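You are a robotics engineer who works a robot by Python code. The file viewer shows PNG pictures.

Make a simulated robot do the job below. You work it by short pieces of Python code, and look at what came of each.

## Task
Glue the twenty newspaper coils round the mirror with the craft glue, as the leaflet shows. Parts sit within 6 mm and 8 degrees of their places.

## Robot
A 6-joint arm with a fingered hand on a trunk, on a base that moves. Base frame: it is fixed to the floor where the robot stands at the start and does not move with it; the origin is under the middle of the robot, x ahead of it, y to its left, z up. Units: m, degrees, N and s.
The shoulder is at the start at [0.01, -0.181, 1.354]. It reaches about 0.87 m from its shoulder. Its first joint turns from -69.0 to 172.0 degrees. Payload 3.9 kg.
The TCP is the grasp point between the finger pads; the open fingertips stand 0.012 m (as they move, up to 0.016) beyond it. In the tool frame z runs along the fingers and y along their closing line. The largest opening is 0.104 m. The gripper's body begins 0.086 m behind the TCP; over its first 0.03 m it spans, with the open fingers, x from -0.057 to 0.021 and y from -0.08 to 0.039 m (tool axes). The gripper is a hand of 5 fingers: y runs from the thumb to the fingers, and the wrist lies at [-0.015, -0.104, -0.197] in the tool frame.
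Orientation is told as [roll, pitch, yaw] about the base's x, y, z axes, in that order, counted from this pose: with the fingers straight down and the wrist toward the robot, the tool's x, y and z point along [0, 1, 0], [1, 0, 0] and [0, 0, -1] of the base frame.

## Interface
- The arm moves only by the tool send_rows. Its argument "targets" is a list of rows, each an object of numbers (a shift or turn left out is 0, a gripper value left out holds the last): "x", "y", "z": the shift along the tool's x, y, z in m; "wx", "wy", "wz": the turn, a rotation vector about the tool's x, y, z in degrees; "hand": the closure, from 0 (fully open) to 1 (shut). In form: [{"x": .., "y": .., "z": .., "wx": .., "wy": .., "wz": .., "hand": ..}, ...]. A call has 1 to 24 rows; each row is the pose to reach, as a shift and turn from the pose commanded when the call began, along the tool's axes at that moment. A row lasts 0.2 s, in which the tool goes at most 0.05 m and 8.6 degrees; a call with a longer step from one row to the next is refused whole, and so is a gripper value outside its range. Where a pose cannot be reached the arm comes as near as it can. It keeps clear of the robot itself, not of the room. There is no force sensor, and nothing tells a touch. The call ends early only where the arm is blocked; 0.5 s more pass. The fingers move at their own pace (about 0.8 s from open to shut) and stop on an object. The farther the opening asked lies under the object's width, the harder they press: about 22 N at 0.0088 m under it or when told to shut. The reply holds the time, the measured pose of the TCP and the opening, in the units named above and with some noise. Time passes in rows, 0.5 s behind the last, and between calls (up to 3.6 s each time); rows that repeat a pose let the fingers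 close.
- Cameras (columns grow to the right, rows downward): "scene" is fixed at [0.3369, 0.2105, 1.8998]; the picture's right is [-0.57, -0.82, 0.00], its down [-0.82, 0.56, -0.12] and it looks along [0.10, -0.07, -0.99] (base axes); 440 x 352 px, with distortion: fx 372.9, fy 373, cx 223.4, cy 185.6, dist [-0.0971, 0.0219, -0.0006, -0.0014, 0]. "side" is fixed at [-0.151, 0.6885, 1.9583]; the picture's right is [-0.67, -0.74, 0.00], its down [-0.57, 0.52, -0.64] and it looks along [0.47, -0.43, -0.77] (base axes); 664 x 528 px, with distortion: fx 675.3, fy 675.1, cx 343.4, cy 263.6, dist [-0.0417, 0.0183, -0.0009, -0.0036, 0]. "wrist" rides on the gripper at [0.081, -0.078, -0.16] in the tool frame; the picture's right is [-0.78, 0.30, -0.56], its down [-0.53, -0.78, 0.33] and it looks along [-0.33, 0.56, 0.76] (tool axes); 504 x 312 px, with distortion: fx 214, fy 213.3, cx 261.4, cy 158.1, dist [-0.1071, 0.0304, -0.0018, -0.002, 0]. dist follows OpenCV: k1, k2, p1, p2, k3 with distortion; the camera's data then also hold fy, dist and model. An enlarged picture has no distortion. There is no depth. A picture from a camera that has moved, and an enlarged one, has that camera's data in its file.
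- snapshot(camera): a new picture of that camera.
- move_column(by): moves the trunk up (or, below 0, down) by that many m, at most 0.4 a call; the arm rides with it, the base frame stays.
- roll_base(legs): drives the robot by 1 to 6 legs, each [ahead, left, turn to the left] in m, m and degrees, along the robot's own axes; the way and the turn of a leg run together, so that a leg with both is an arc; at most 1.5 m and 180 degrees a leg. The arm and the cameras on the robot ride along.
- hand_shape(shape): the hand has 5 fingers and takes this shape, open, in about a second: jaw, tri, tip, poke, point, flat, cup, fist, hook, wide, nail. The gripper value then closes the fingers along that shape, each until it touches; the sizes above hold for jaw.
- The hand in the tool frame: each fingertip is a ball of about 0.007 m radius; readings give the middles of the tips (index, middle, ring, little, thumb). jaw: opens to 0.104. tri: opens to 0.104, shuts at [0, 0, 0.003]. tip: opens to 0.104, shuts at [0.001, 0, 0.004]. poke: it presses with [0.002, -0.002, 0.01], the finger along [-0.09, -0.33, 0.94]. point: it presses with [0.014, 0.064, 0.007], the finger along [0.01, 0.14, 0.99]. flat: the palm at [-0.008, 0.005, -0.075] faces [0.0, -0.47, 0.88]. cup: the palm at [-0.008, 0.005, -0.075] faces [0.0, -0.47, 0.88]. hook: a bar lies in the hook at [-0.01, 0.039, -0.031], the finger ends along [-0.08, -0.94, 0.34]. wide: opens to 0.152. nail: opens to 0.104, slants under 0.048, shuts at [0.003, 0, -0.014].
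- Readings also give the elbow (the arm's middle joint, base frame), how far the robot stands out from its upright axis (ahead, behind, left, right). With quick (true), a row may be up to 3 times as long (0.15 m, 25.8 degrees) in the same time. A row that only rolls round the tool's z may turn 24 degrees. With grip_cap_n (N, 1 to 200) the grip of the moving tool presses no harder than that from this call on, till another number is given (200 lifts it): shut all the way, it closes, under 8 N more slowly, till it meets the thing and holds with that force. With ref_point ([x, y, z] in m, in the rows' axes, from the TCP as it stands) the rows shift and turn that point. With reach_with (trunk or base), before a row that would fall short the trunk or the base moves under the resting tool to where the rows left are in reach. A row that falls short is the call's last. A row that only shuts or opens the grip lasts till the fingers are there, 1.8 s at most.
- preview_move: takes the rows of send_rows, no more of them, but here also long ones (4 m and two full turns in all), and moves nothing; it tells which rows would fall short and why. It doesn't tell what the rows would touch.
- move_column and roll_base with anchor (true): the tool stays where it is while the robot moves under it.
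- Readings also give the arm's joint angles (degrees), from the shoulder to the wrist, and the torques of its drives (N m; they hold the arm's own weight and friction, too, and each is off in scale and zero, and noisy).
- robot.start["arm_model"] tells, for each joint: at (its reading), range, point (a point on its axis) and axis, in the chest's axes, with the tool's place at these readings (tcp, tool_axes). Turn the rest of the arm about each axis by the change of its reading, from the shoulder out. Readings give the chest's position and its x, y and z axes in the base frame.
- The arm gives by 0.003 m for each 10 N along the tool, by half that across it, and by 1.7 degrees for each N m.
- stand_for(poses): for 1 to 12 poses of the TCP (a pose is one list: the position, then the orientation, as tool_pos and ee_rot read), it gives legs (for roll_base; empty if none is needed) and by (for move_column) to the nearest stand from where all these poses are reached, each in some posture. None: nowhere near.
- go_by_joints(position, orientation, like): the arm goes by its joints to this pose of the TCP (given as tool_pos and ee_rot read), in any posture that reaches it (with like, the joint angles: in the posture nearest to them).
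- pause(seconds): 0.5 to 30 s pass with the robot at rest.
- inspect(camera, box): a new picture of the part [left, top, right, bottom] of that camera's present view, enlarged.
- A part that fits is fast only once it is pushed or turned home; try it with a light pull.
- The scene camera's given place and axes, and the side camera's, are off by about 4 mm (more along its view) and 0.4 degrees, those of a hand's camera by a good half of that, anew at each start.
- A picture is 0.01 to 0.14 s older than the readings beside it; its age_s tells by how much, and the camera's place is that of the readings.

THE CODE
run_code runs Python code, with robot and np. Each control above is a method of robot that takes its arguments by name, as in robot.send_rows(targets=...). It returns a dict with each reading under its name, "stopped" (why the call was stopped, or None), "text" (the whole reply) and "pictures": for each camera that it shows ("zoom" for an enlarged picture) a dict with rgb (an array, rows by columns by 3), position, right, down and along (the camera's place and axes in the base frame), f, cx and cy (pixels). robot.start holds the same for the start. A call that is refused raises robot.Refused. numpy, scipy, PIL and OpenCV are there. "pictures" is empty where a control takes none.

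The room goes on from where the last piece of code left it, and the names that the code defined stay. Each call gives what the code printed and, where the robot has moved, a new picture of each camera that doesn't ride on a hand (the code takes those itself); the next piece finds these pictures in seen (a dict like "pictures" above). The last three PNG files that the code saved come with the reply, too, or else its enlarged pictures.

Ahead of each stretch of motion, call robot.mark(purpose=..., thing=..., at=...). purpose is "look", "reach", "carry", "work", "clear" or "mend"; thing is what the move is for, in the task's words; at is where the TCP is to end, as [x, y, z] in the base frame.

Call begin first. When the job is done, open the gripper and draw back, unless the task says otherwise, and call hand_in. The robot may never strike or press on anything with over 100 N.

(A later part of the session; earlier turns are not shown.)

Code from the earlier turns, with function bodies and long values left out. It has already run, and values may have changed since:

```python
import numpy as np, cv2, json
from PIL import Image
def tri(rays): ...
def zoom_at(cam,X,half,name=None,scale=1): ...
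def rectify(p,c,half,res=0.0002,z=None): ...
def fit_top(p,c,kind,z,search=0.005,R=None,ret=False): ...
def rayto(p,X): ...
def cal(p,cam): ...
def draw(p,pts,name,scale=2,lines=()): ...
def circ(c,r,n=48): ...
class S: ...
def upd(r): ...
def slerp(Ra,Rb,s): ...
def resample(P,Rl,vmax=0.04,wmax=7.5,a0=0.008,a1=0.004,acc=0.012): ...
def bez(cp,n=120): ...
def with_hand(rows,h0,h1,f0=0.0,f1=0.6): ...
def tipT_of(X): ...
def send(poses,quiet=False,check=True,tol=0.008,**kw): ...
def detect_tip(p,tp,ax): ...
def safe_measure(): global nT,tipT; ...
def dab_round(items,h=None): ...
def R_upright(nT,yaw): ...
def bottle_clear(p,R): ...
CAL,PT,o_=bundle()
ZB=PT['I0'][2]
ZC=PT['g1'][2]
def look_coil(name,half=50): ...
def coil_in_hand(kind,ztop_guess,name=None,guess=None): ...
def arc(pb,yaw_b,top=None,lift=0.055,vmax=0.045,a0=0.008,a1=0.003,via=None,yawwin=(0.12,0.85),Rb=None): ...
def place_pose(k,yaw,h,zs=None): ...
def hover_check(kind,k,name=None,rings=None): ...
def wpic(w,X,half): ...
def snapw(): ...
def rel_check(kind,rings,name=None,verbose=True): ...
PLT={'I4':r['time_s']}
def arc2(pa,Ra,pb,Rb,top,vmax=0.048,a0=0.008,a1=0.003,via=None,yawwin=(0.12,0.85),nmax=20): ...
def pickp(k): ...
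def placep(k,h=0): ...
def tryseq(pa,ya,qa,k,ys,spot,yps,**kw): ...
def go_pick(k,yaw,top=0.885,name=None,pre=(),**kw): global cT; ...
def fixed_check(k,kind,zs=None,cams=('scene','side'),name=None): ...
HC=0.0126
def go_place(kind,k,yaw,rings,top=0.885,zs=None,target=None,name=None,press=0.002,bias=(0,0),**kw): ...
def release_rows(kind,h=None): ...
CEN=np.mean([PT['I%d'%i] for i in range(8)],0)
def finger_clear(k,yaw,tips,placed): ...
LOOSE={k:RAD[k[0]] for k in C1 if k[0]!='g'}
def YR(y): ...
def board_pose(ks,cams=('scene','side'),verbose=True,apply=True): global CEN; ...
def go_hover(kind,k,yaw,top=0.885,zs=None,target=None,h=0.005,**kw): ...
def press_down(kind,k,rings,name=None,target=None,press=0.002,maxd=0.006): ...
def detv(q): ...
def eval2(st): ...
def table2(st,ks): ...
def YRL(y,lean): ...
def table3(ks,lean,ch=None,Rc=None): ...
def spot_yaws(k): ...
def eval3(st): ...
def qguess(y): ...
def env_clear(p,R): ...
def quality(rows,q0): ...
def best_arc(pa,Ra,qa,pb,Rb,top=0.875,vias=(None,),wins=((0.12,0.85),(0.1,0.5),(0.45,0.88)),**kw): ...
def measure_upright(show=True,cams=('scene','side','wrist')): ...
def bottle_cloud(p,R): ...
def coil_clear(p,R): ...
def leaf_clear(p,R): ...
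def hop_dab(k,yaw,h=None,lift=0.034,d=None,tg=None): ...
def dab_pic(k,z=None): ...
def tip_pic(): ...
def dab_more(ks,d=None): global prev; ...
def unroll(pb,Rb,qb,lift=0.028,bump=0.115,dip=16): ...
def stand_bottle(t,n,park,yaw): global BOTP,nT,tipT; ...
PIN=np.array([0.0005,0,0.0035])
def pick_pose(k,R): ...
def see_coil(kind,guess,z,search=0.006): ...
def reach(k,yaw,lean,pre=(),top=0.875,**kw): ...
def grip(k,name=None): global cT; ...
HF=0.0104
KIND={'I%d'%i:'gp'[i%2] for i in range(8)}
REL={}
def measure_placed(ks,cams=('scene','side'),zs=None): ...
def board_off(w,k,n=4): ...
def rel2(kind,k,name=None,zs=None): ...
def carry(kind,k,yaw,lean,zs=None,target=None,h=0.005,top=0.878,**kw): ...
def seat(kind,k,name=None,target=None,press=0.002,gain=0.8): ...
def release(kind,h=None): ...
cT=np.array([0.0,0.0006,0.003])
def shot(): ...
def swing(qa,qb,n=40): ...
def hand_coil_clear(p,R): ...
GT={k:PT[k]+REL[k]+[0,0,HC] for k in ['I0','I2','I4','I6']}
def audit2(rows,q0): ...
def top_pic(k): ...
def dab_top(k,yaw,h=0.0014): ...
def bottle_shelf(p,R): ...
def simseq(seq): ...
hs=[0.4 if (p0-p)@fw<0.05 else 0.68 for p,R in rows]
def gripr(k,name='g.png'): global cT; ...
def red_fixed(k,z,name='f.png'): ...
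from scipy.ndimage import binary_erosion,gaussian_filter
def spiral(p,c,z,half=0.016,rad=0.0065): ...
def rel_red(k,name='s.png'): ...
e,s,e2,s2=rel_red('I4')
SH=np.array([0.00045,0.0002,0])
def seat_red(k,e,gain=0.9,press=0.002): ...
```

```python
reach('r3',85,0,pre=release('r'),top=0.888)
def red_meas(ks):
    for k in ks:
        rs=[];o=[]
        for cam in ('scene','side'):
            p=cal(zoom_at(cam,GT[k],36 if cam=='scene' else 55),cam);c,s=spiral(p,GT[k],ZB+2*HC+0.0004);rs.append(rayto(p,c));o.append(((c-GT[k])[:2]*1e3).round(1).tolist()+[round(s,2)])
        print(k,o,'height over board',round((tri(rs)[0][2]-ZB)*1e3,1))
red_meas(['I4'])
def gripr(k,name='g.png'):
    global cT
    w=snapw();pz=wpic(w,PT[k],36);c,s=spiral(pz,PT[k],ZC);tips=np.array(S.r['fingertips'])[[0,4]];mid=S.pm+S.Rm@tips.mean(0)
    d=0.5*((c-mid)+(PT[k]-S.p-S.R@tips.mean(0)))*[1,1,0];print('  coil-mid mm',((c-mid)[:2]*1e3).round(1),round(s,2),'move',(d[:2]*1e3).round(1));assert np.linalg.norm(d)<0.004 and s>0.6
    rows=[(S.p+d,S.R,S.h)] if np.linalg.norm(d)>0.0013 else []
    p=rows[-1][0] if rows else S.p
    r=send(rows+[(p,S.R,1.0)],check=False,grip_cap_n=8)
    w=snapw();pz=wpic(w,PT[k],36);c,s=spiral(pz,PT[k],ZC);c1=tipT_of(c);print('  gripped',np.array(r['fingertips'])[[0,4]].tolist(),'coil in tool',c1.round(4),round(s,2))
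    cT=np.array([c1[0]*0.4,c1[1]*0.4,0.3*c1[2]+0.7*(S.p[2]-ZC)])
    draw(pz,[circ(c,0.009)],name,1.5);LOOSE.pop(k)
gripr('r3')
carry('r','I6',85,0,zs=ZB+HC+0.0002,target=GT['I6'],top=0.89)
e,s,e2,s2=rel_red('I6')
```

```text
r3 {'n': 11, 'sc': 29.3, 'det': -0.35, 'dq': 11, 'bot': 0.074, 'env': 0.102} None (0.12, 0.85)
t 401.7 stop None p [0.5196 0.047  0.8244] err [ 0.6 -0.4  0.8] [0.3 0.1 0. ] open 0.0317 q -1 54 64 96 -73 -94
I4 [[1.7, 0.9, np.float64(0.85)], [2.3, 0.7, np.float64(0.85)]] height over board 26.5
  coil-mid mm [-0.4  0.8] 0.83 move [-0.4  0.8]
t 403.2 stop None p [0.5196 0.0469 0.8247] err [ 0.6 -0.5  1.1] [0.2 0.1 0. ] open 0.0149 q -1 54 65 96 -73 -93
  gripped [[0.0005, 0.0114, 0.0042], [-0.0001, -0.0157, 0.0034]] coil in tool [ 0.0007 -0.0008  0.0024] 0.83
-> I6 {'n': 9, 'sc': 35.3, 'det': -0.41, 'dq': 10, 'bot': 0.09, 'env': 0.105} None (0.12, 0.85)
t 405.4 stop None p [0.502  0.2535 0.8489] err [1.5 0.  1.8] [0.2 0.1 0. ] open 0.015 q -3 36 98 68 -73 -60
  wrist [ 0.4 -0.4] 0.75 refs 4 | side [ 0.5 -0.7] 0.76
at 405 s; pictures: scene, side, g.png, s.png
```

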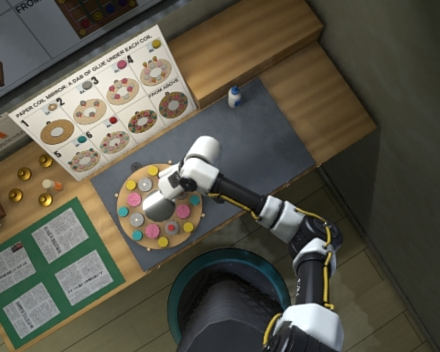

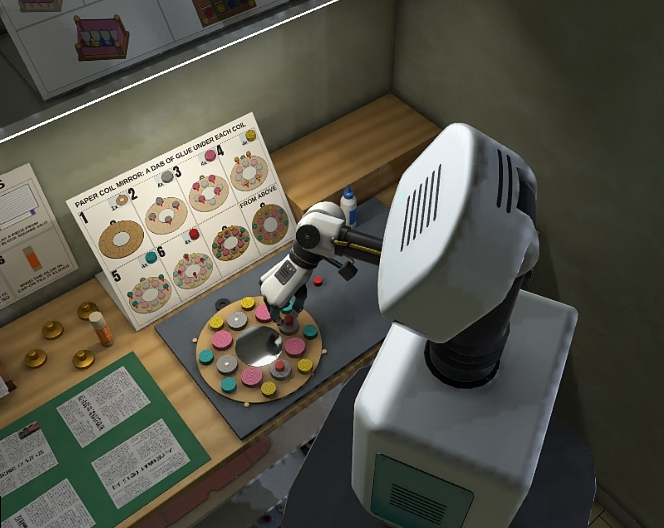

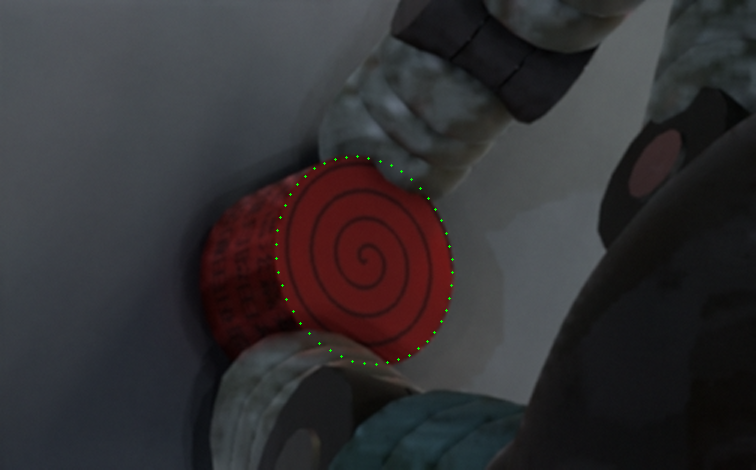

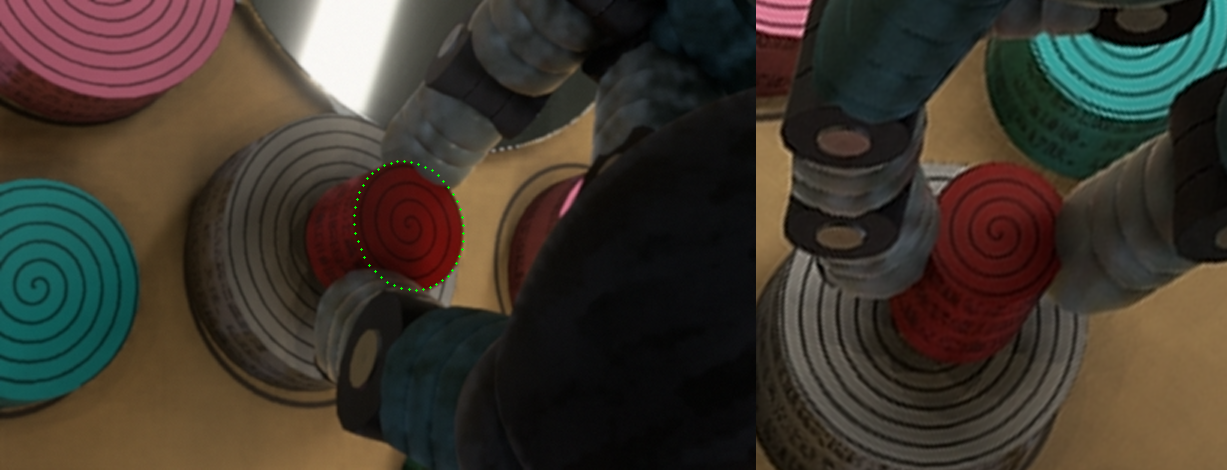

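```python
_=seat_red('I6',(e+e2)/2,gain=0.7)
```

```text
correction [0.1 0.2]
t 406.4 stop None p [0.5001 0.2549 0.842 ] err [-0.4  1.4  1.9] [ 0.2 -0.  -0. ] open 0.0146 q -3 35 97 67 -73 -61
  torques [6.92, 9.59, 0.13, 6.39, 0.05, 0.22, -0.14]
  wrist [-0.3  0.2] 0.75 refs 4 | side [-0.1 -0.1] 0.76
at 406 s; pictures: scene, side, s.png
```

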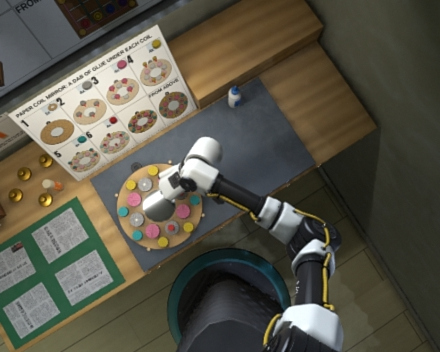

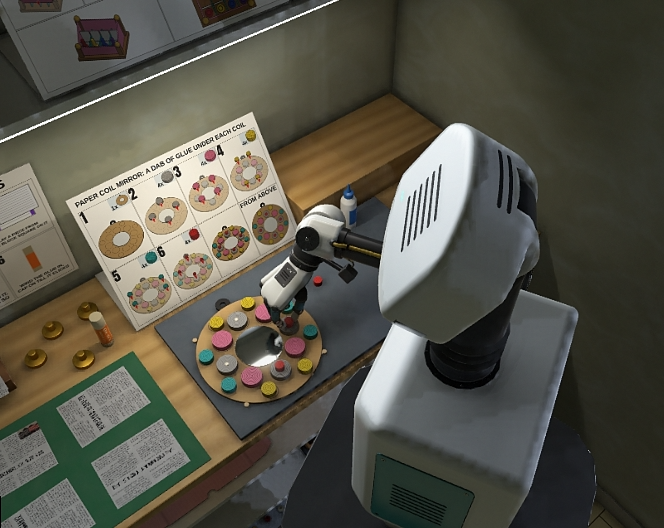

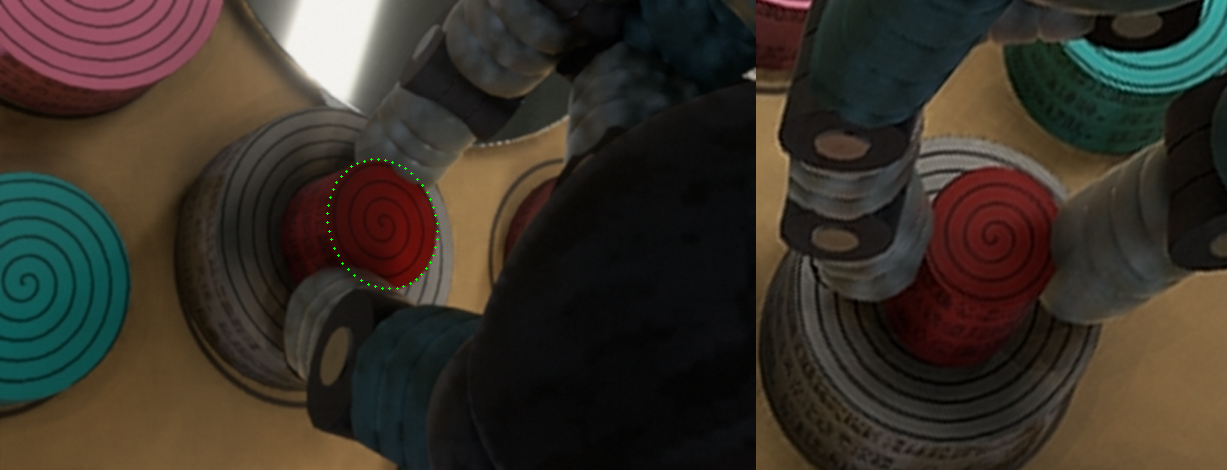

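```python
reach('r2',103,0,pre=release('r'),top=0.888)
red_meas(['I4','I6'])
gripr('r2')
carry('r','I0',92,0,zs=ZB+HC+0.0002,target=GT['I0']-0.4*(REL['I0']-SH),top=0.89)
e,s,e2,s2=rel_red('I0')
```

```text
r2 {'n': 8, 'sc': 24.8, 'det': -0.59, 'dq': 11, 'bot': 0.102, 'env': 0.094} None (0.12, 0.85)
t 409.7 stop None p [0.5538 0.1343 0.8235] err [ 1.5  1.3 -0.1] [ 0.2  0.2 -0.2] open 0.0343 q 18 40 58 74 -90 -101
I4 [[1.7, 0.9, np.float64(0.85)], [2.3, 0.7, np.float64(0.85)]] height over board 26.5
I6 [[-0.1, -0.9, np.float64(0.84)], [0.5, -1.3, np.float64(0.83)]] height over board 26.7
  coil-mid mm [-2.8 -1. ] 0.82 move [-1.6 -0.5]
t 411.5 stop None p [0.5509 0.1318 0.8241] err [ 0.2 -0.7  0.5] [ 0.   0.3 -0.2] open 0.0129 q 17 40 59 75 -89 -101
  gripped [[0.0013, 0.0106, 0.0038], [0.0002, -0.0167, 0.0022]] coil in tool [-0.0009 -0.0006  0.0018] 0.83
-> I0 {'n': 9, 'sc': 25.2, 'det': -0.66, 'dq': 9, 'bot': 0.103, 'env': 0.099} None (0.12, 0.85)
t 413.8 stop None p [0.5795 0.3259 0.8478] err [0.7 1.8 0.9] [ 0.2  0.3 -0.2] open 0.0133 q 21 21 74 55 -86 -73
  wrist [ 0.1 -1.8] 0.79 refs 4 | side [ 0.5 -2.3] 0.78
at 414 s; pictures: scene, side, g.png, s.png
```

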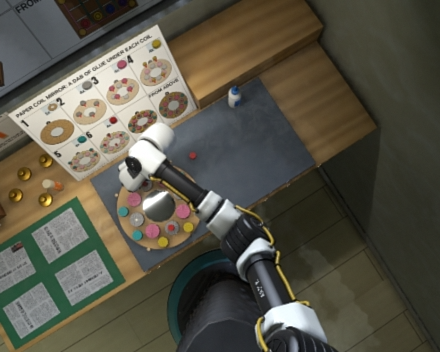

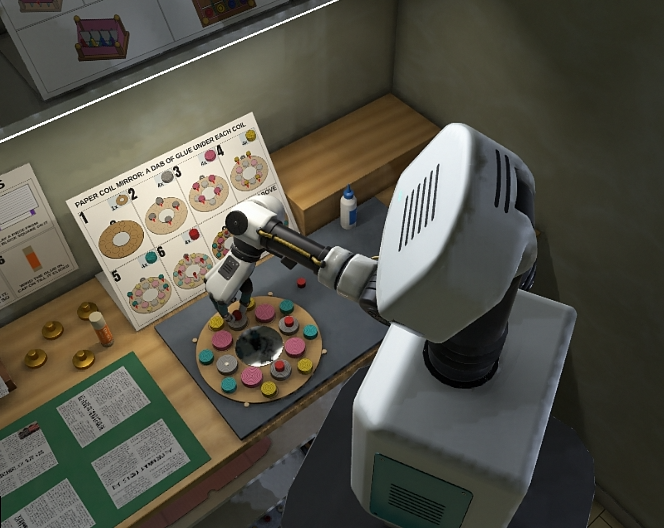

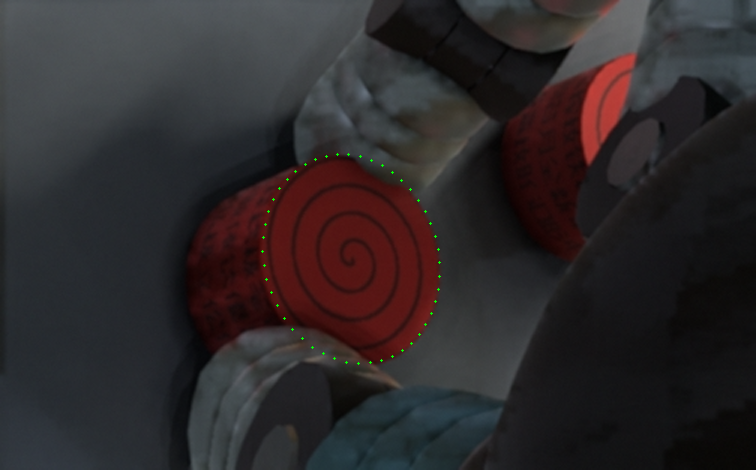

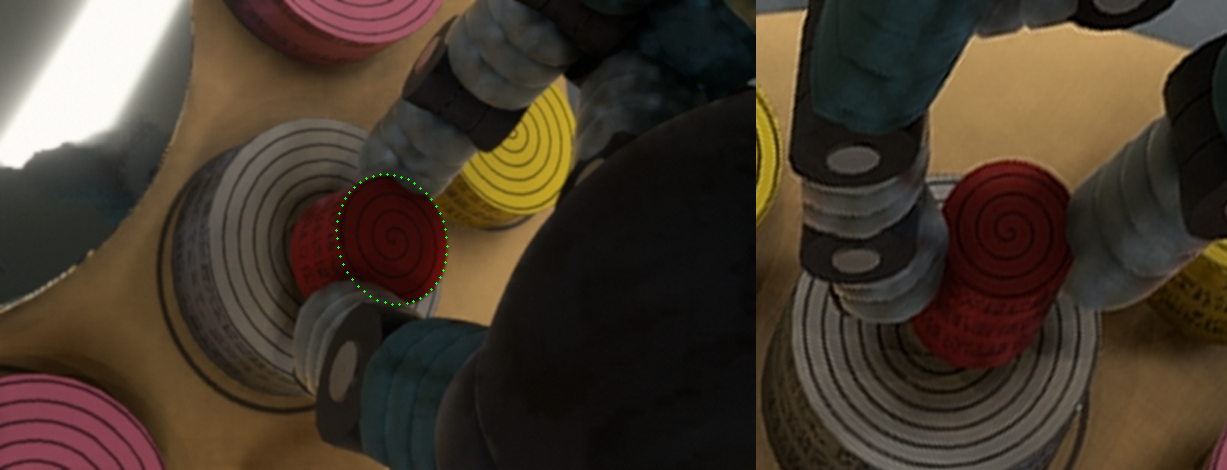

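```python
_=seat_red('I0',(e+e2)/2,gain=0.8)
```

```text
correction [-0.5  1.1]
t 414.7 stop None p [0.5789 0.3247 0.8415] err [ 0.6 -0.5  1.6] [ 0.2  0.2 -0.1] open 0.0134 q 21 21 73 55 -85 -74
  torques [12.3, 6.49, 0.17, 7.15, 0.0, 0.08, -0.16]
  wrist [ 0.1 -0.6] 0.79 refs 4 | side [-0.1 -0.9] 0.77
at 415 s; pictures: scene, side, s.png
```

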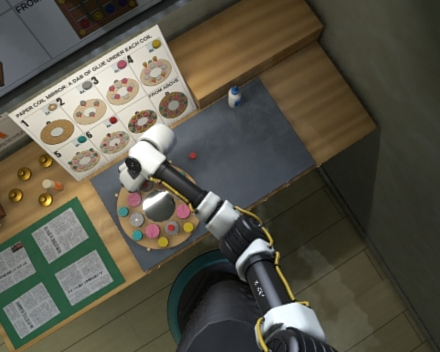

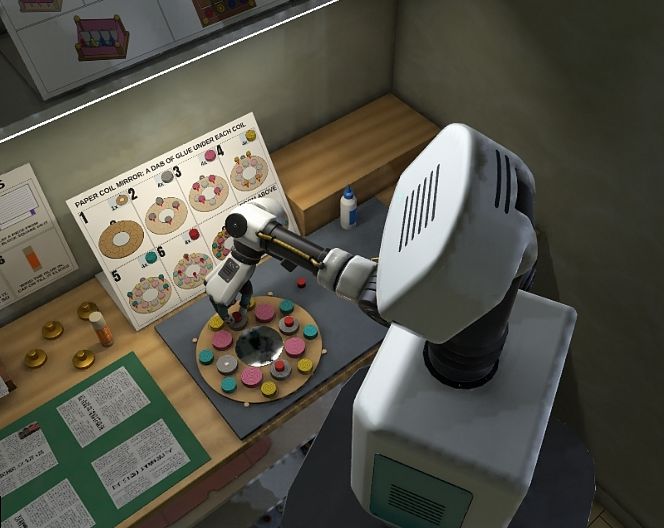

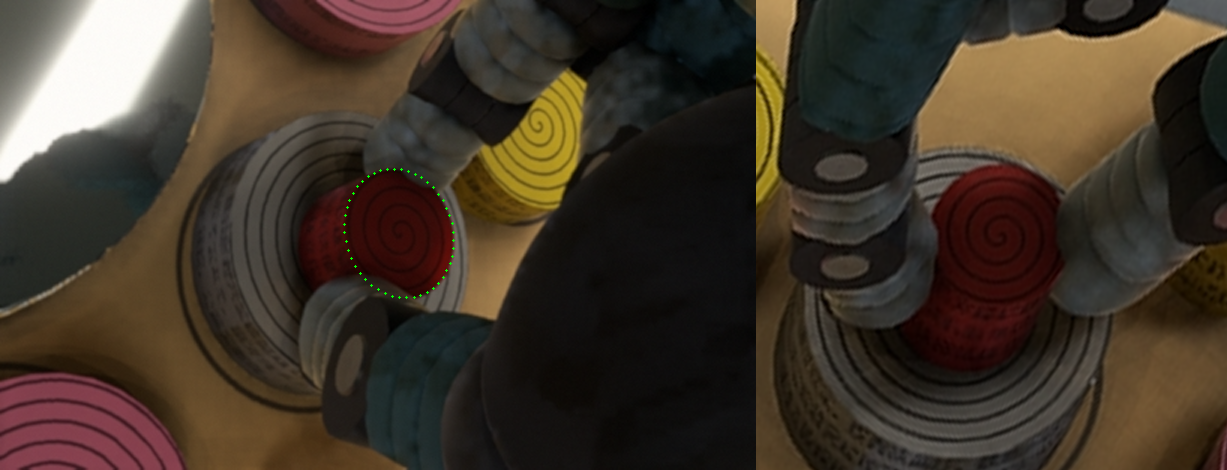

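```python
reach('r1',88,0,pre=release('r'),top=0.888)
red_meas(['I0'])
gripr('r1')
carry('r','I2',88,0,zs=ZB+HC+0.0002,target=GT['I2']-0.4*(REL['I2']-SH),top=0.893)
e,s,e2,s2=rel_red('I2')
```

```text
r1 {'n': 9, 'sc': 27.5, 'det': -0.69, 'dq': 6, 'bot': 0.124, 'env': 0.086} None (0.12, 0.85)
t 418.0 stop None p [0.5734 0.1631 0.8241] err [1.  0.6 0.5] [ 0.1 -0.   0.1] open 0.0351 q 14 39 65 75 -80 -85
I0 [[-0.1, -1.3, np.float64(0.84)], [0.3, -1.5, np.float64(0.82)]] height over board 26.3
  coil-mid mm [-0.2 -1.2] 0.83 move [-0.2 -0.5]
t 419.6 stop None p [0.5736 0.1629 0.824 ] err [1.2 0.4 0.4] [ 0.1 -0.   0. ] open 0.017 q 14 39 65 75 -80 -85
  gripped [[0.0014, 0.0132, 0.0047], [0.0005, -0.0152, 0.0022]] coil in tool [ 0.0005 -0.0007  0.0017] 0.83
-> I2 {'n': 10, 'sc': 26.5, 'det': -0.7, 'dq': 9, 'bot': 0.124, 'env': 0.093} None (0.12, 0.85)
t 422.0 stop None p [0.5079 0.4017 0.8461] err [-0.3  0.6 -0.8] [0.1 0.1 0. ] open 0.0149 q 10 10 93 43 -85 -61
  wrist [-0.1  0.1] 0.75 refs 4 | side [ 0.3 -0.1] 0.76
at 422 s; pictures: scene, side, g.png, s.png
```

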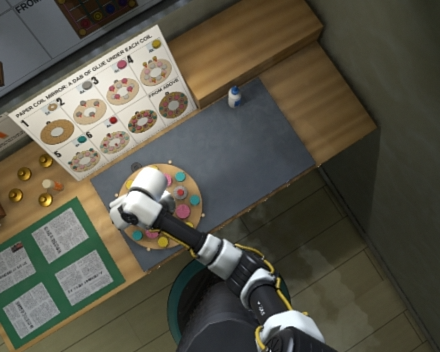

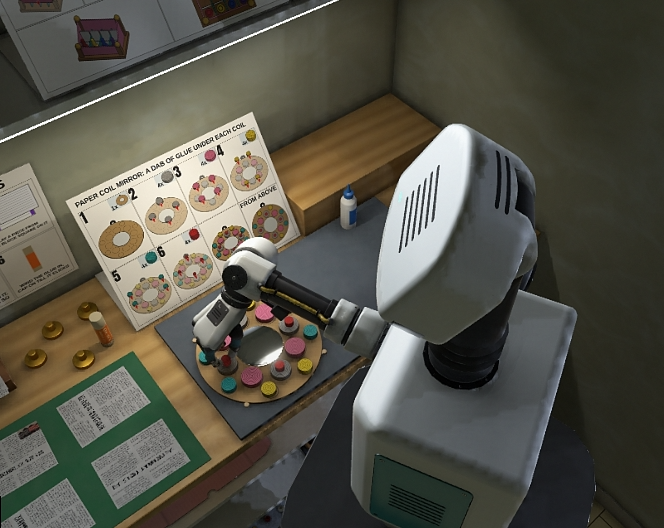

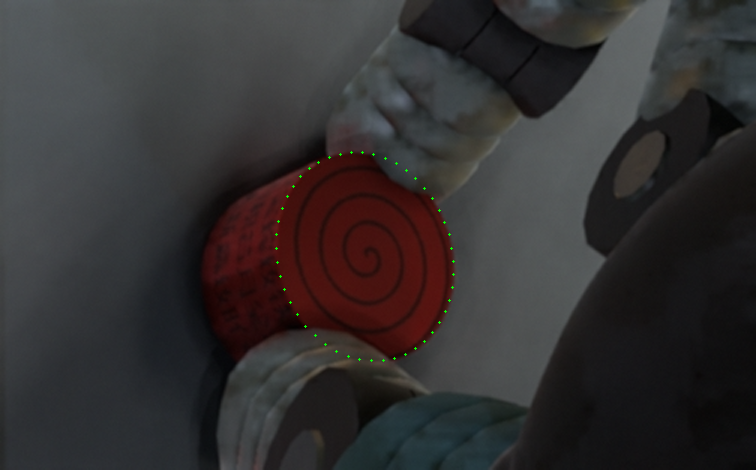

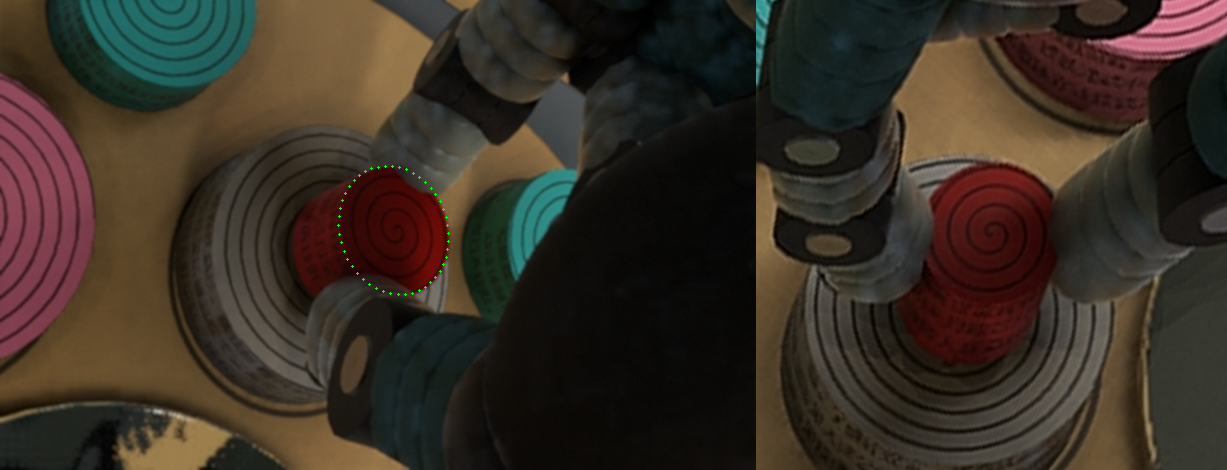

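```python
_=seat_red('I2',(e+e2)/2,gain=0.7)
cO0=PT['O0']+REL['O0']
for yaw in (100,105,110):
    R=YRL(yaw,0);p=np.array([cO0[0],cO0[1],ZB+HF])-R@PIN
    rows,qq,q,via,win=best_arc(S.p,S.R,S.q,p,R,top=0.885,nmax=21,a1=0.002);print(yaw,qq,q.round())
    for t_ in ([0,0.0255,0.0035],[0,-0.0265,0.0035]):
        X=p+R@np.array(t_);print('   ',[(j,round((np.linalg.norm((X-PT[j]-REL[j])[:2])-0.027)*1e3,1)) for j in ('I0','I1')])
```

```text
correction [ 0.1 -0.3]
t 422.9 stop None p [0.5083 0.4013 0.8417] err [0.1 0.2 1.8] [ 0.1 -0.   0.1] open 0.015 q 11 10 92 42 -85 -62
  torques [11.2, 2.95, 0.0, 7.02, -0.01, 0.44, -0.17]
  wrist [-0.1  0.6] 0.74 refs 4 | side [-0.5  0.1] 0.76
100 {'n': 8, 'sc': 21.5, 'det': -0.78, 'dq': 10, 'bot': 0.309, 'env': 0.074} [ 34.  16.   0.  53.  50. -85. -88.]
    [('I0', np.float64(36.6)), ('I1', np.float64(11.1))]
    [('I0', np.float64(1.9)), ('I1', np.float64(34.2))]
105 {'n': 8, 'sc': 18.5, 'det': -0.7, 'dq': 11, 'bot': 0.31, 'env': 0.076} [ 37.  15.   0.  48.  49. -87. -94.]
    [('I0', np.float64(35.6)), ('I1', np.float64(8.9))]
    [('I0', np.float64(4.2)), ('I1', np.float64(35.5))]
110 {'n': 8, 'sc': 17.6, 'det': -0.58, 'dq': 11, 'bot': 0.311, 'env': 0.078} [  40.   15.    0.   41.   48.  -88. -100.]
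    [('I0', np.float64(34.5)), ('I1', np.float64(6.7))]
    [('I0', np.float64(6.5)), ('I1', np.float64(36.8))]
at 423 s; pictures: scene, side, s.png
```

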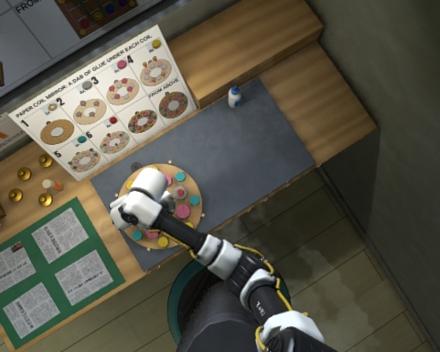

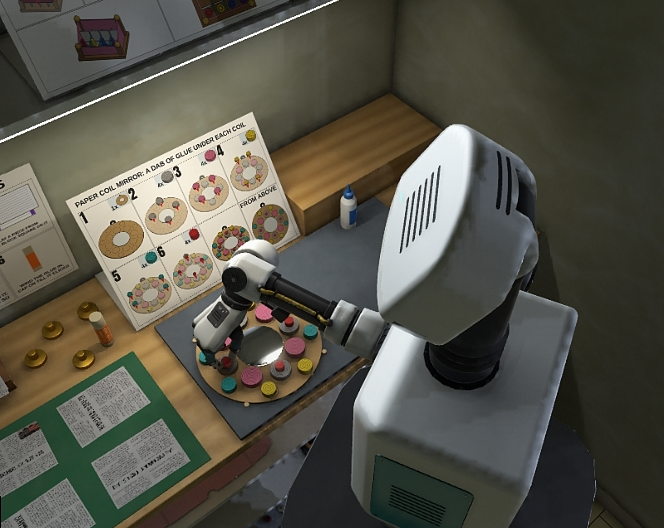

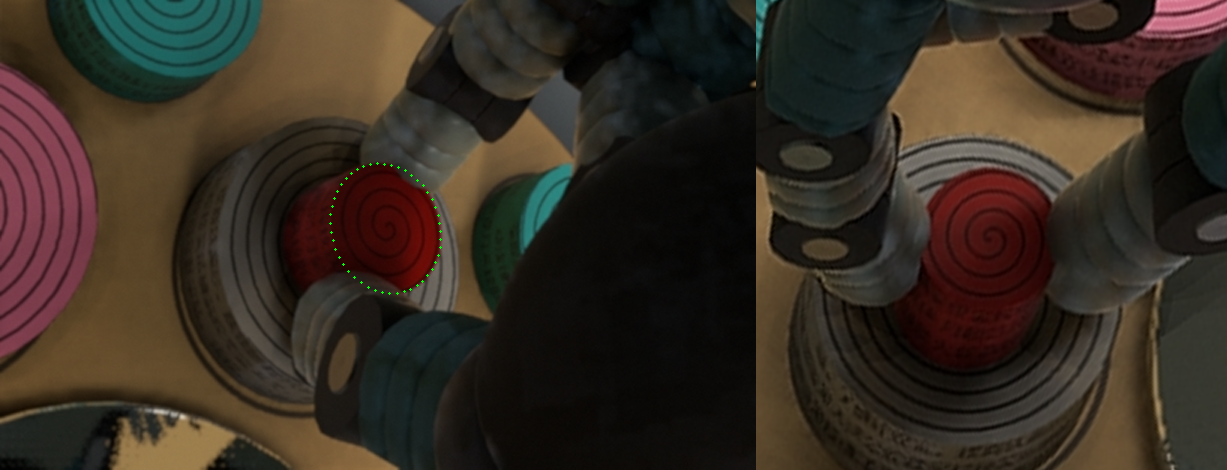

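```python
R=YRL(110,0);pO=np.array([cO0[0],cO0[1],ZB+HF+0.0005])-R@PIN
pre=release('r')
rows,qq,q,via,win=best_arc(pre[-1][0],pre[-1][1],S.q,pO,R,top=0.888,nmax=21,a1=0.002);print(qq)
robot.mark(purpose='reach',thing='yellow coil',at=pO.round(4).tolist())
r=send(pre+with_hand(rows,0.72,0.635,0.3,0.6))
red_meas(['I2'])
w=snapw();pz=wpic(w,cO0+[0,0,HC],60);f=fit_top(pz,cO0,'y',ZB+HC,0.005);tips=np.array(S.r['fingertips'])[[0,4]];mid=S.pm+S.Rm@tips.mean(0);print(((f[0]-mid)*1e3).round(1),f[1:])
ps=cal(zoom_at('side',cO0,70),'side');Image.fromarray(np.hstack([draw(pz,[circ(f[0],f[1])],None,1.5)[:468],np.asarray(ps['rgb'])[:468]])).save('g.png')
```

```text
{'n': 9, 'sc': 15.9, 'det': -0.58, 'dq': 12, 'bot': 0.311, 'env': 0.078}
t 426.9 stop None p [0.6024 0.3623 0.8292] err [ 0.3  1.3 -0.3] [0.2 0.2 0. ] open 0.0361 q 40 14 43 48 -89 -99
I2 [[-0.9, -0.5, np.float64(0.83)], [-0.7, -0.7, np.float64(0.84)]] height over board 26.1
[-2.6 -6.5  2.3] (np.float64(0.014015906936237346), np.float64(4.9685952994206435))
at 427 s; pictures: scene, side, g.png
```

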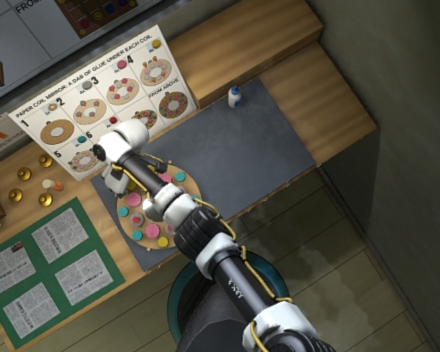

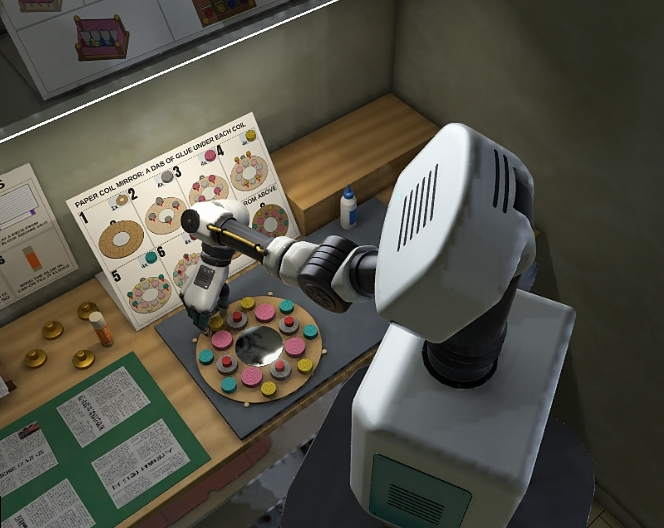

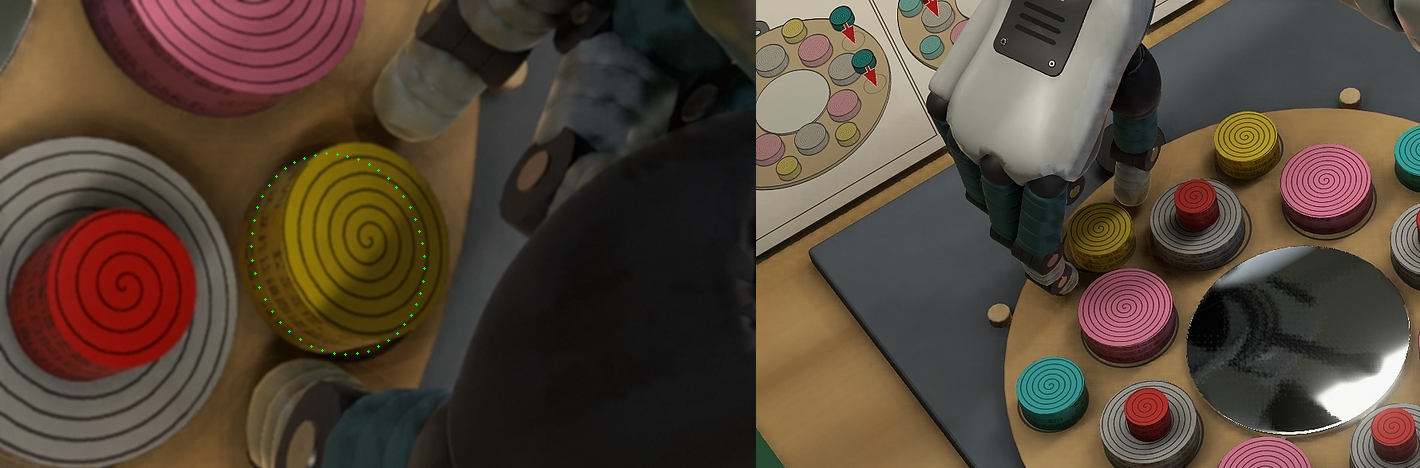

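```python
def pull_test(p,R,hc,ks,cen,dz=0.003):
    sh=lambda:cal(zoom_at('side',cen,120),'side')
    pA=sh();r=send([(p,R,hc)],check=False,grip_cap_n=8);pM=sh()
    r=send([(p+[0,0,dz],R)],check=False);pB=sh()
    for k in ks:
        c=PT[k]+REL[k];fa,fm,fb=[fit_top(x,c,KIND[k],ZB+HC,0.005) for x in (pA,pM,pB)]
        print(k,'on closing',((fm[0]-fa[0])[:2]*1e3).round(1),'on pulling',((fb[0]-fm[0])[:2]*1e3).round(1),round(fb[2],1))
    Image.fromarray(np.hstack([pM['rgb'],pB['rgb']])).save('f.png')
robot.mark(purpose='work',thing='yellow coil',at=(S.p+[0,0,0.003]).round(4).tolist())
pO=S.p.copy();RO=S.R.copy()
pull_test(pO,RO,0.93,['O0','I1','O7','O1','O4'],CEN+[0.02,0,0])
```

```text
t 428.9 stop None p [0.6022 0.3604 0.8301] err [ 0.1 -0.6  0.6] [0.2 0.2 0.1] open 0.0234 q 40 14 44 48 -89 -99
t 429.5 stop None p [0.6012 0.3626 0.8317] err [-0.9  1.6 -0.8] [0.2 0.1 0.1] open 0.0234 q 39 14 45 48 -90 -98
O0 on closing [ 2.  -0.9] on pulling [-1.2  1. ] 7.0
I1 on closing [0.5 0.3] on pulling [ 2.  -0.1] 13.4
O7 on closing [0.8 0.3] on pulling [ 2.3 -0.2] 11.2
O1 on closing [0.3 0.2] on pulling [ 2. -0.] 10.8
O4 on closing [0.2 0. ] on pulling [0.8 0.2] 12.7
at 429 s; pictures: scene, side, f.png
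```

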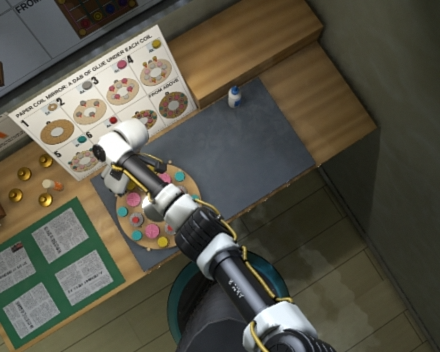

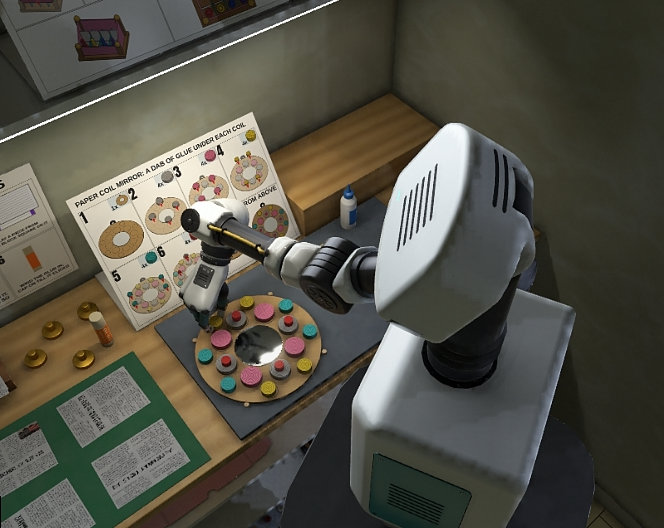

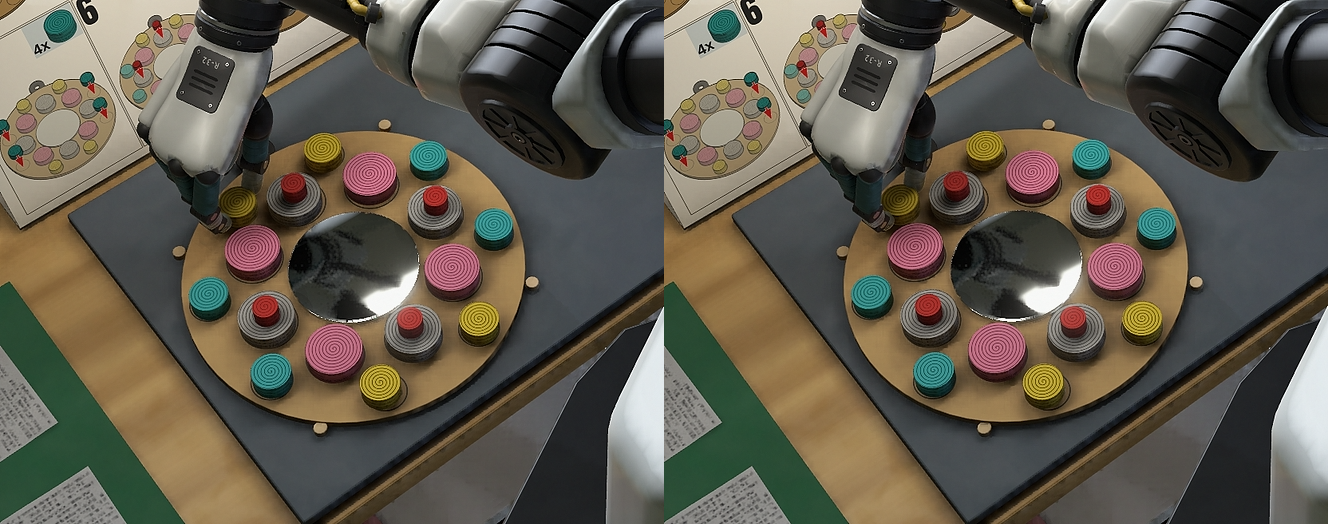

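```python
cR=GT['I4']+np.array([0.0022,0.001,0])
R=YRL(90,0);pR=np.array([cR[0],cR[1],ZB+HC+HF+0.0005])-R@PIN
pre=[(pO+[0,0,0.0012],RO,0.93),(pO,RO,0.93),(pO,RO,0.635)]
rows,qq,q,via,win=best_arc(pO,RO,S.q,pR,R,top=0.895,nmax=20,a1=0.002);print(qq)
def tips_red_clear(p,R):
    m=9
    for t_ in ([0,0.026,0.0035,0.008],[0,-0.027,0.0035,0.008],[0,-0.04,-0.015,0.012],[0,0.04,-0.015,0.012]):
        X=p+R@np.array(t_[:3])
        for k in ('I0','I2','I6'): m=min(m,np.hypot(max(np.linalg.norm((X-GT[k])[:2])-0.0105,0),max(X[2]-(ZB+2*HC+0.001),0))-t_[3])
    return m
cl=min(tips_red_clear(p,R_x) for p,R_x in rows);print(cl);assert cl>0.008
robot.mark(purpose='reach',thing='red coil',at=pR.round(4).tolist())
r=send(pre+with_hand(rows,0.635,0.68,0.3,0.6))
w=snapw();pz=wpic(w,cR+[0,0,HC],45);c,s=spiral(pz,cR,ZB+2*HC+0.0006);tips=np.array(S.r['fingertips'])[[0,4]];mid=S.pm+S.Rm@tips.mean(0);print(((c-mid)*1e3).round(1),s)
draw(pz,[circ(c,0.009)],'g.png',1.5);
```

```text
{'n': 9, 'sc': 19.7, 'det': -0.57, 'dq': 16, 'bot': 0.313, 'env': 0.086}
0.014745642289266964
t 433.6 stop None p [0.433  0.3322 0.8419] err [ 0.6  0.8 -0.2] [ 0.1 -0.  -0.1] open 0.0341 q -7 21 109 53 -81 -58
[-0.4 -0.3  2.2] 0.8276189399773513
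at 434 s; pictures: scene, side, g.png
```

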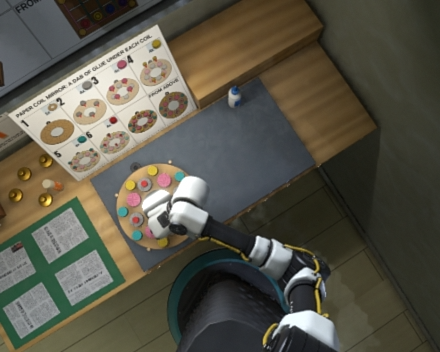

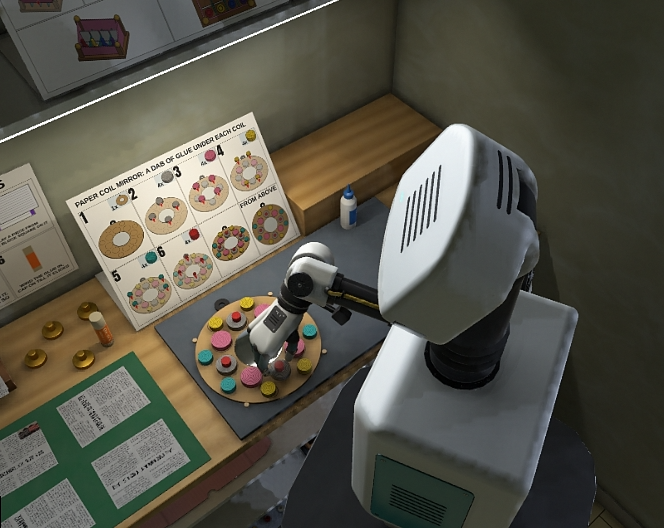

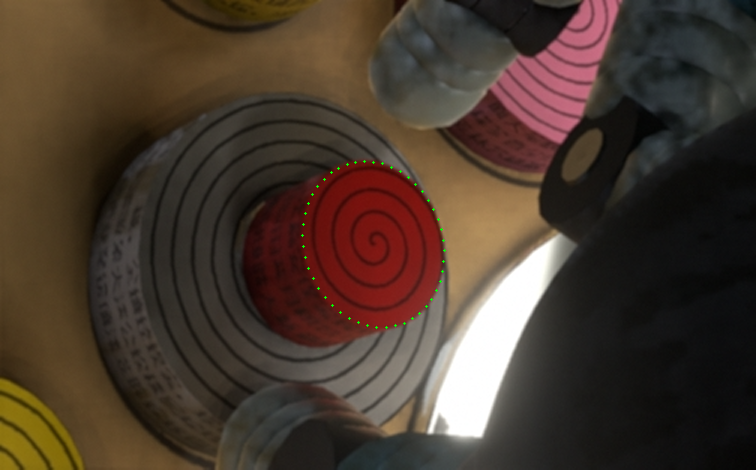

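```python
robot.mark(purpose='work',thing='red coil',at=(S.p+[0,0,0.003]).round(4).tolist())
pR=S.p.copy();RR_=S.R.copy()
pull_test(pR,RR_,1.0,['O3','O4','I3','O2','O0'],CEN+[-0.02,0,0])
```

```text
t 435.4 stop None p [0.4331 0.3327 0.8417] err [ 0.7  1.3 -0.4] [ 0.1 -0.  -0.1] open 0.0136 q -7 21 109 53 -81 -58
t 436.1 stop None p [0.4324 0.3306 0.8438] err [ 0.  -0.8 -1.3] [ 0.   0.1 -0.1] open 0.0138 q -7 21 110 53 -81 -58
O3 on closing [-0.2 -0.7] on pulling [ 0.1 -2.5] 12.1
O4 on closing [ 0.1 -0.8] on pulling [ 0.8 -2.7] 10.7
I3 on closing [-0.2 -0.6] on pulling [-0.2 -2. ] 11.7
O2 on closing [-0.3 -0.5] on pulling [-0.7 -1.8] 11.6
O0 on closing [-0.1 -0.1] on pulling [-0.1 -0.3] 11.5
at 436 s; pictures: scene, side, f.png
```

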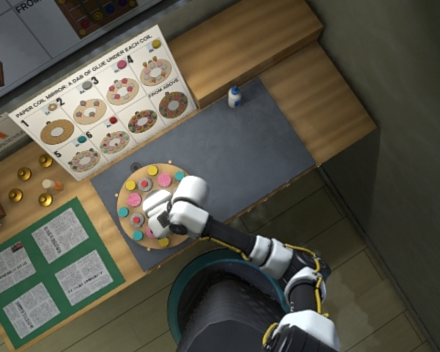

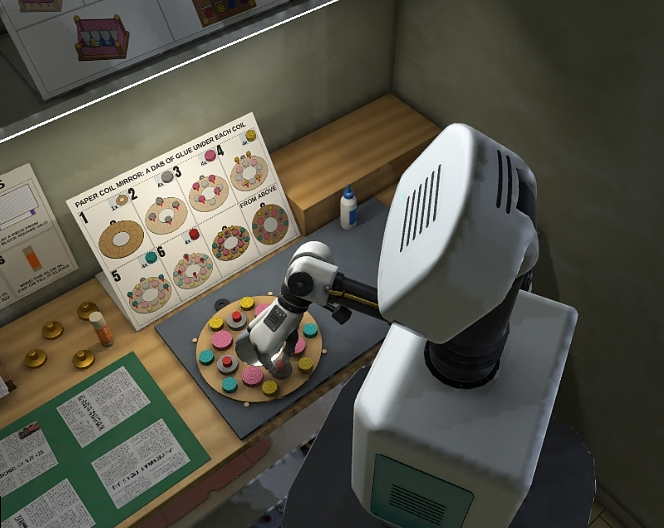

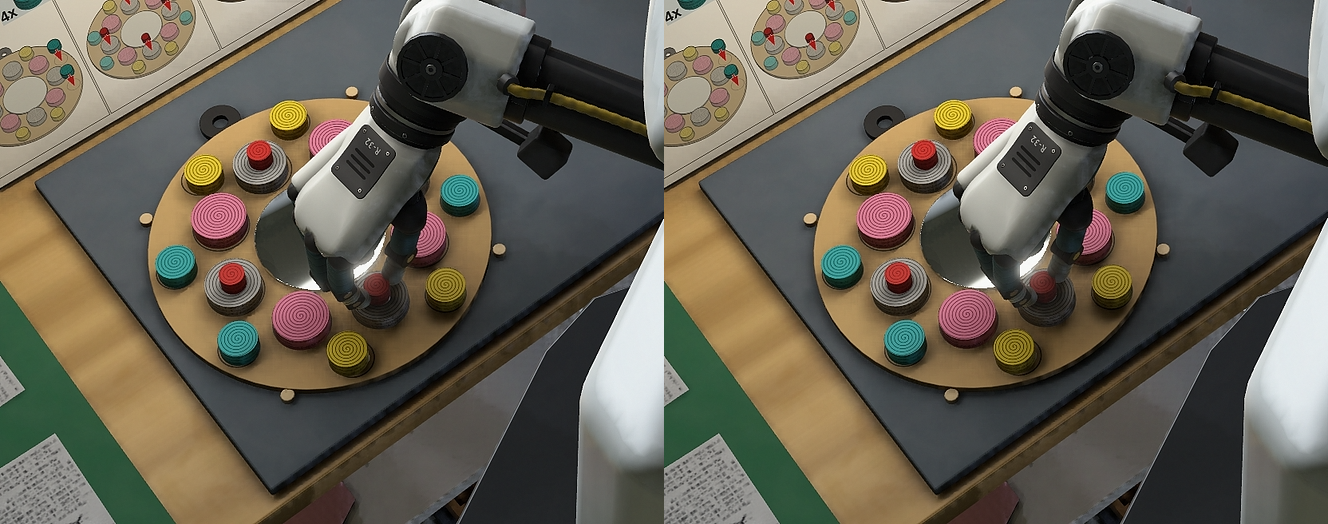

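```python
pe=np.array([0.42,0.10,0.98]);Re=YRL(92,0)
P=bez([pR,pR+[0,0,0.06],pR+[0,0,0.11],[0.425,0.22,0.98],pe]);rows=resample(P,[slerp(RR_,Re,x) for x in np.linspace(0,1,len(P))],vmax=0.045,a0=0.008,a1=0.01,acc=0.016)
qq,q=quality(rows,S.q);print(qq,q.round())
if qq['sc']<=3 or qq['det']>-0.1:
    for yaw in (100,105,110):
        Re=YRL(yaw,0);rows=resample(P,[slerp(RR_,Re,x) for x in np.linspace(0,1,len(P))],vmax=0.045,a0=0.008,a1=0.01,acc=0.016);qq,q=quality(rows,S.q);print(yaw,qq,q.round())
        if qq['sc']>3 and qq['det']<-0.1: break
assert qq['sc']>3 and qq['det']<-0.05
robot.mark(purpose='clear',thing='red coil',at=pe.tolist())
hs=[0.7 if p[2]<pR[2]+0.04 else 0.0 for p,_ in rows]
r=send([(pR+[0,0,0.0012],RR_,1.0),(pR,RR_,1.0),(pR,RR_,0.7)]+[(p,R_x,h) for (p,R_x),h in zip(rows,hs)])
upd(robot.pause(seconds=10));print(S.r['opening'])
```

```text
{'n': 10, 'sc': -87.3, 'det': 0.01, 'dq': 42, 'bot': 0.346, 'env': 0.23} [-39.  96.   0. 123.  97. -26. -45.]
100 {'n': 10, 'sc': -138.1, 'det': -0.01, 'dq': 46, 'bot': 0.346, 'env': 0.23} [-29. 110.   0. 116. 141. -17. -86.]
105 {'n': 10, 'sc': -78.3, 'det': -0.0, 'dq': 45, 'bot': 0.346, 'env': 0.23} [-27.  79.   0. 119.  88. -50. -56.]
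110 {'n': 10, 'sc': -77.2, 'det': 0.01, 'dq': 45, 'bot': 0.345, 'env': 0.23} [-24.  78.   0. 118.  89. -56. -60.]
Traceback (most recent call last):
  File "code161", line 8, in <module>
    assert qq['sc']>3 and qq['det']<-0.05
           ^^^^^^^^^^^^^^^^^^^^^^^^^^^^^^
AssertionError
at 436 s; pictures: none, as the robot has not moved
```

```python
res=[]
for pe in ([0.48,0.12,0.93],[0.5,0.12,0.94],[0.45,0.1,0.92],[0.5,0.14,0.96],[0.47,0.08,0.93]):
  for yaw,lean in ((92,0),(100,0),(90,15),(100,15),(90,25)):
    pe=np.array(pe);Re=YRL(yaw,lean)
    P=bez([pR,pR+[0,0,0.045],pR+[0.01,0,0.075],[pe[0],0.24,pe[2]],pe]);rows=resample(P,[slerp(RR_,Re,x) for x in np.clip(np.linspace(-0.15,1.3,len(P)),0,1)],vmax=0.045,a0=0.008,a1=0.01,acc=0.016)
    qq,q=quality(rows,S.q);res.append((qq['sc']+min(-qq['det'],0.4)*40-qq['dq'],pe,yaw,lean,qq,rows))
res.sort(key=lambda x:-x[0])
for x in res[:6]: print(x[1:5],round(min(tips_red_clear(p,R_x) for p,R_x in x[5]),3))
```

```text
(array([0.47, 0.08, 0.93]), 90, 15, {'n': 10, 'sc': 29.7, 'det': -0.39, 'dq': 11, 'bot': 0.177, 'env': 0.17}) 0.061
(array([0.48, 0.12, 0.93]), 90, 15, {'n': 9, 'sc': 29.1, 'det': -0.45, 'dq': 11, 'bot': 0.19, 'env': 0.175}) 0.061
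(array([0.5 , 0.12, 0.94]), 90, 15, {'n': 9, 'sc': 27.1, 'det': -0.5, 'dq': 10, 'bot': 0.178, 'env': 0.163}) 0.061
(array([0.5 , 0.14, 0.96]), 90, 15, {'n': 9, 'sc': 27.0, 'det': -0.47, 'dq': 10, 'bot': 0.315, 'env': 0.183}) 0.061
(array([0.5 , 0.12, 0.94]), 100, 0, {'n': 9, 'sc': 29.3, 'det': -0.31, 'dq': 10, 'bot': 0.174, 'env': 0.179}) 0.061
(array([0.45, 0.1 , 0.92]), 90, 15, {'n': 9, 'sc': 29.9, 'det': -0.33, 'dq': 12, 'bot': 0.195, 'env': 0.189}) 0.061
at 436 s; pictures: none, as the robot has not moved
```

```python
_,pe,yaw,lean,qq,rows=res[1]
robot.mark(purpose='clear',thing='red coil',at=pe.tolist())
hs=[0.7 if p[2]<pR[2]+0.04 else 0.0 for p,_ in rows]
r=send([(pR+[0,0,0.0012],RR_,1.0),(pR,RR_,1.0),(pR,RR_,0.7)]+[(p,R_x,h) for (p,R_x),h in zip(rows,hs)])
upd(robot.pause(seconds=10));print(S.r['opening'],S.r['time_s'])
ps=cal(zoom_at('scene',CEN,75),'scene');pd=cal(zoom_at('side',CEN,125),'side')
Image.fromarray(np.hstack([rectify(ps,[CEN[0],CEN[1],ZB+HC],0.15,0.0004),rectify(pd,[CEN[0],CEN[1],ZB+HC],0.15,0.0004)])).save('f.png')
pl=zoom_at('side',np.array([0.76,0.28,0.92]),190);Image.fromarray(np.asarray(pl['rgb'])).save('l.png')
```

```text
t 439.6 stop None p [0.481  0.1193 0.9289] err [ 1.  -0.7 -1.1] [ 0.2 -0.2 -0.1] open 0.0904 q -6 64 89 104 -82 -67
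0.0904 449.7
at 451 s; pictures: scene, side, f.png, l.png
```

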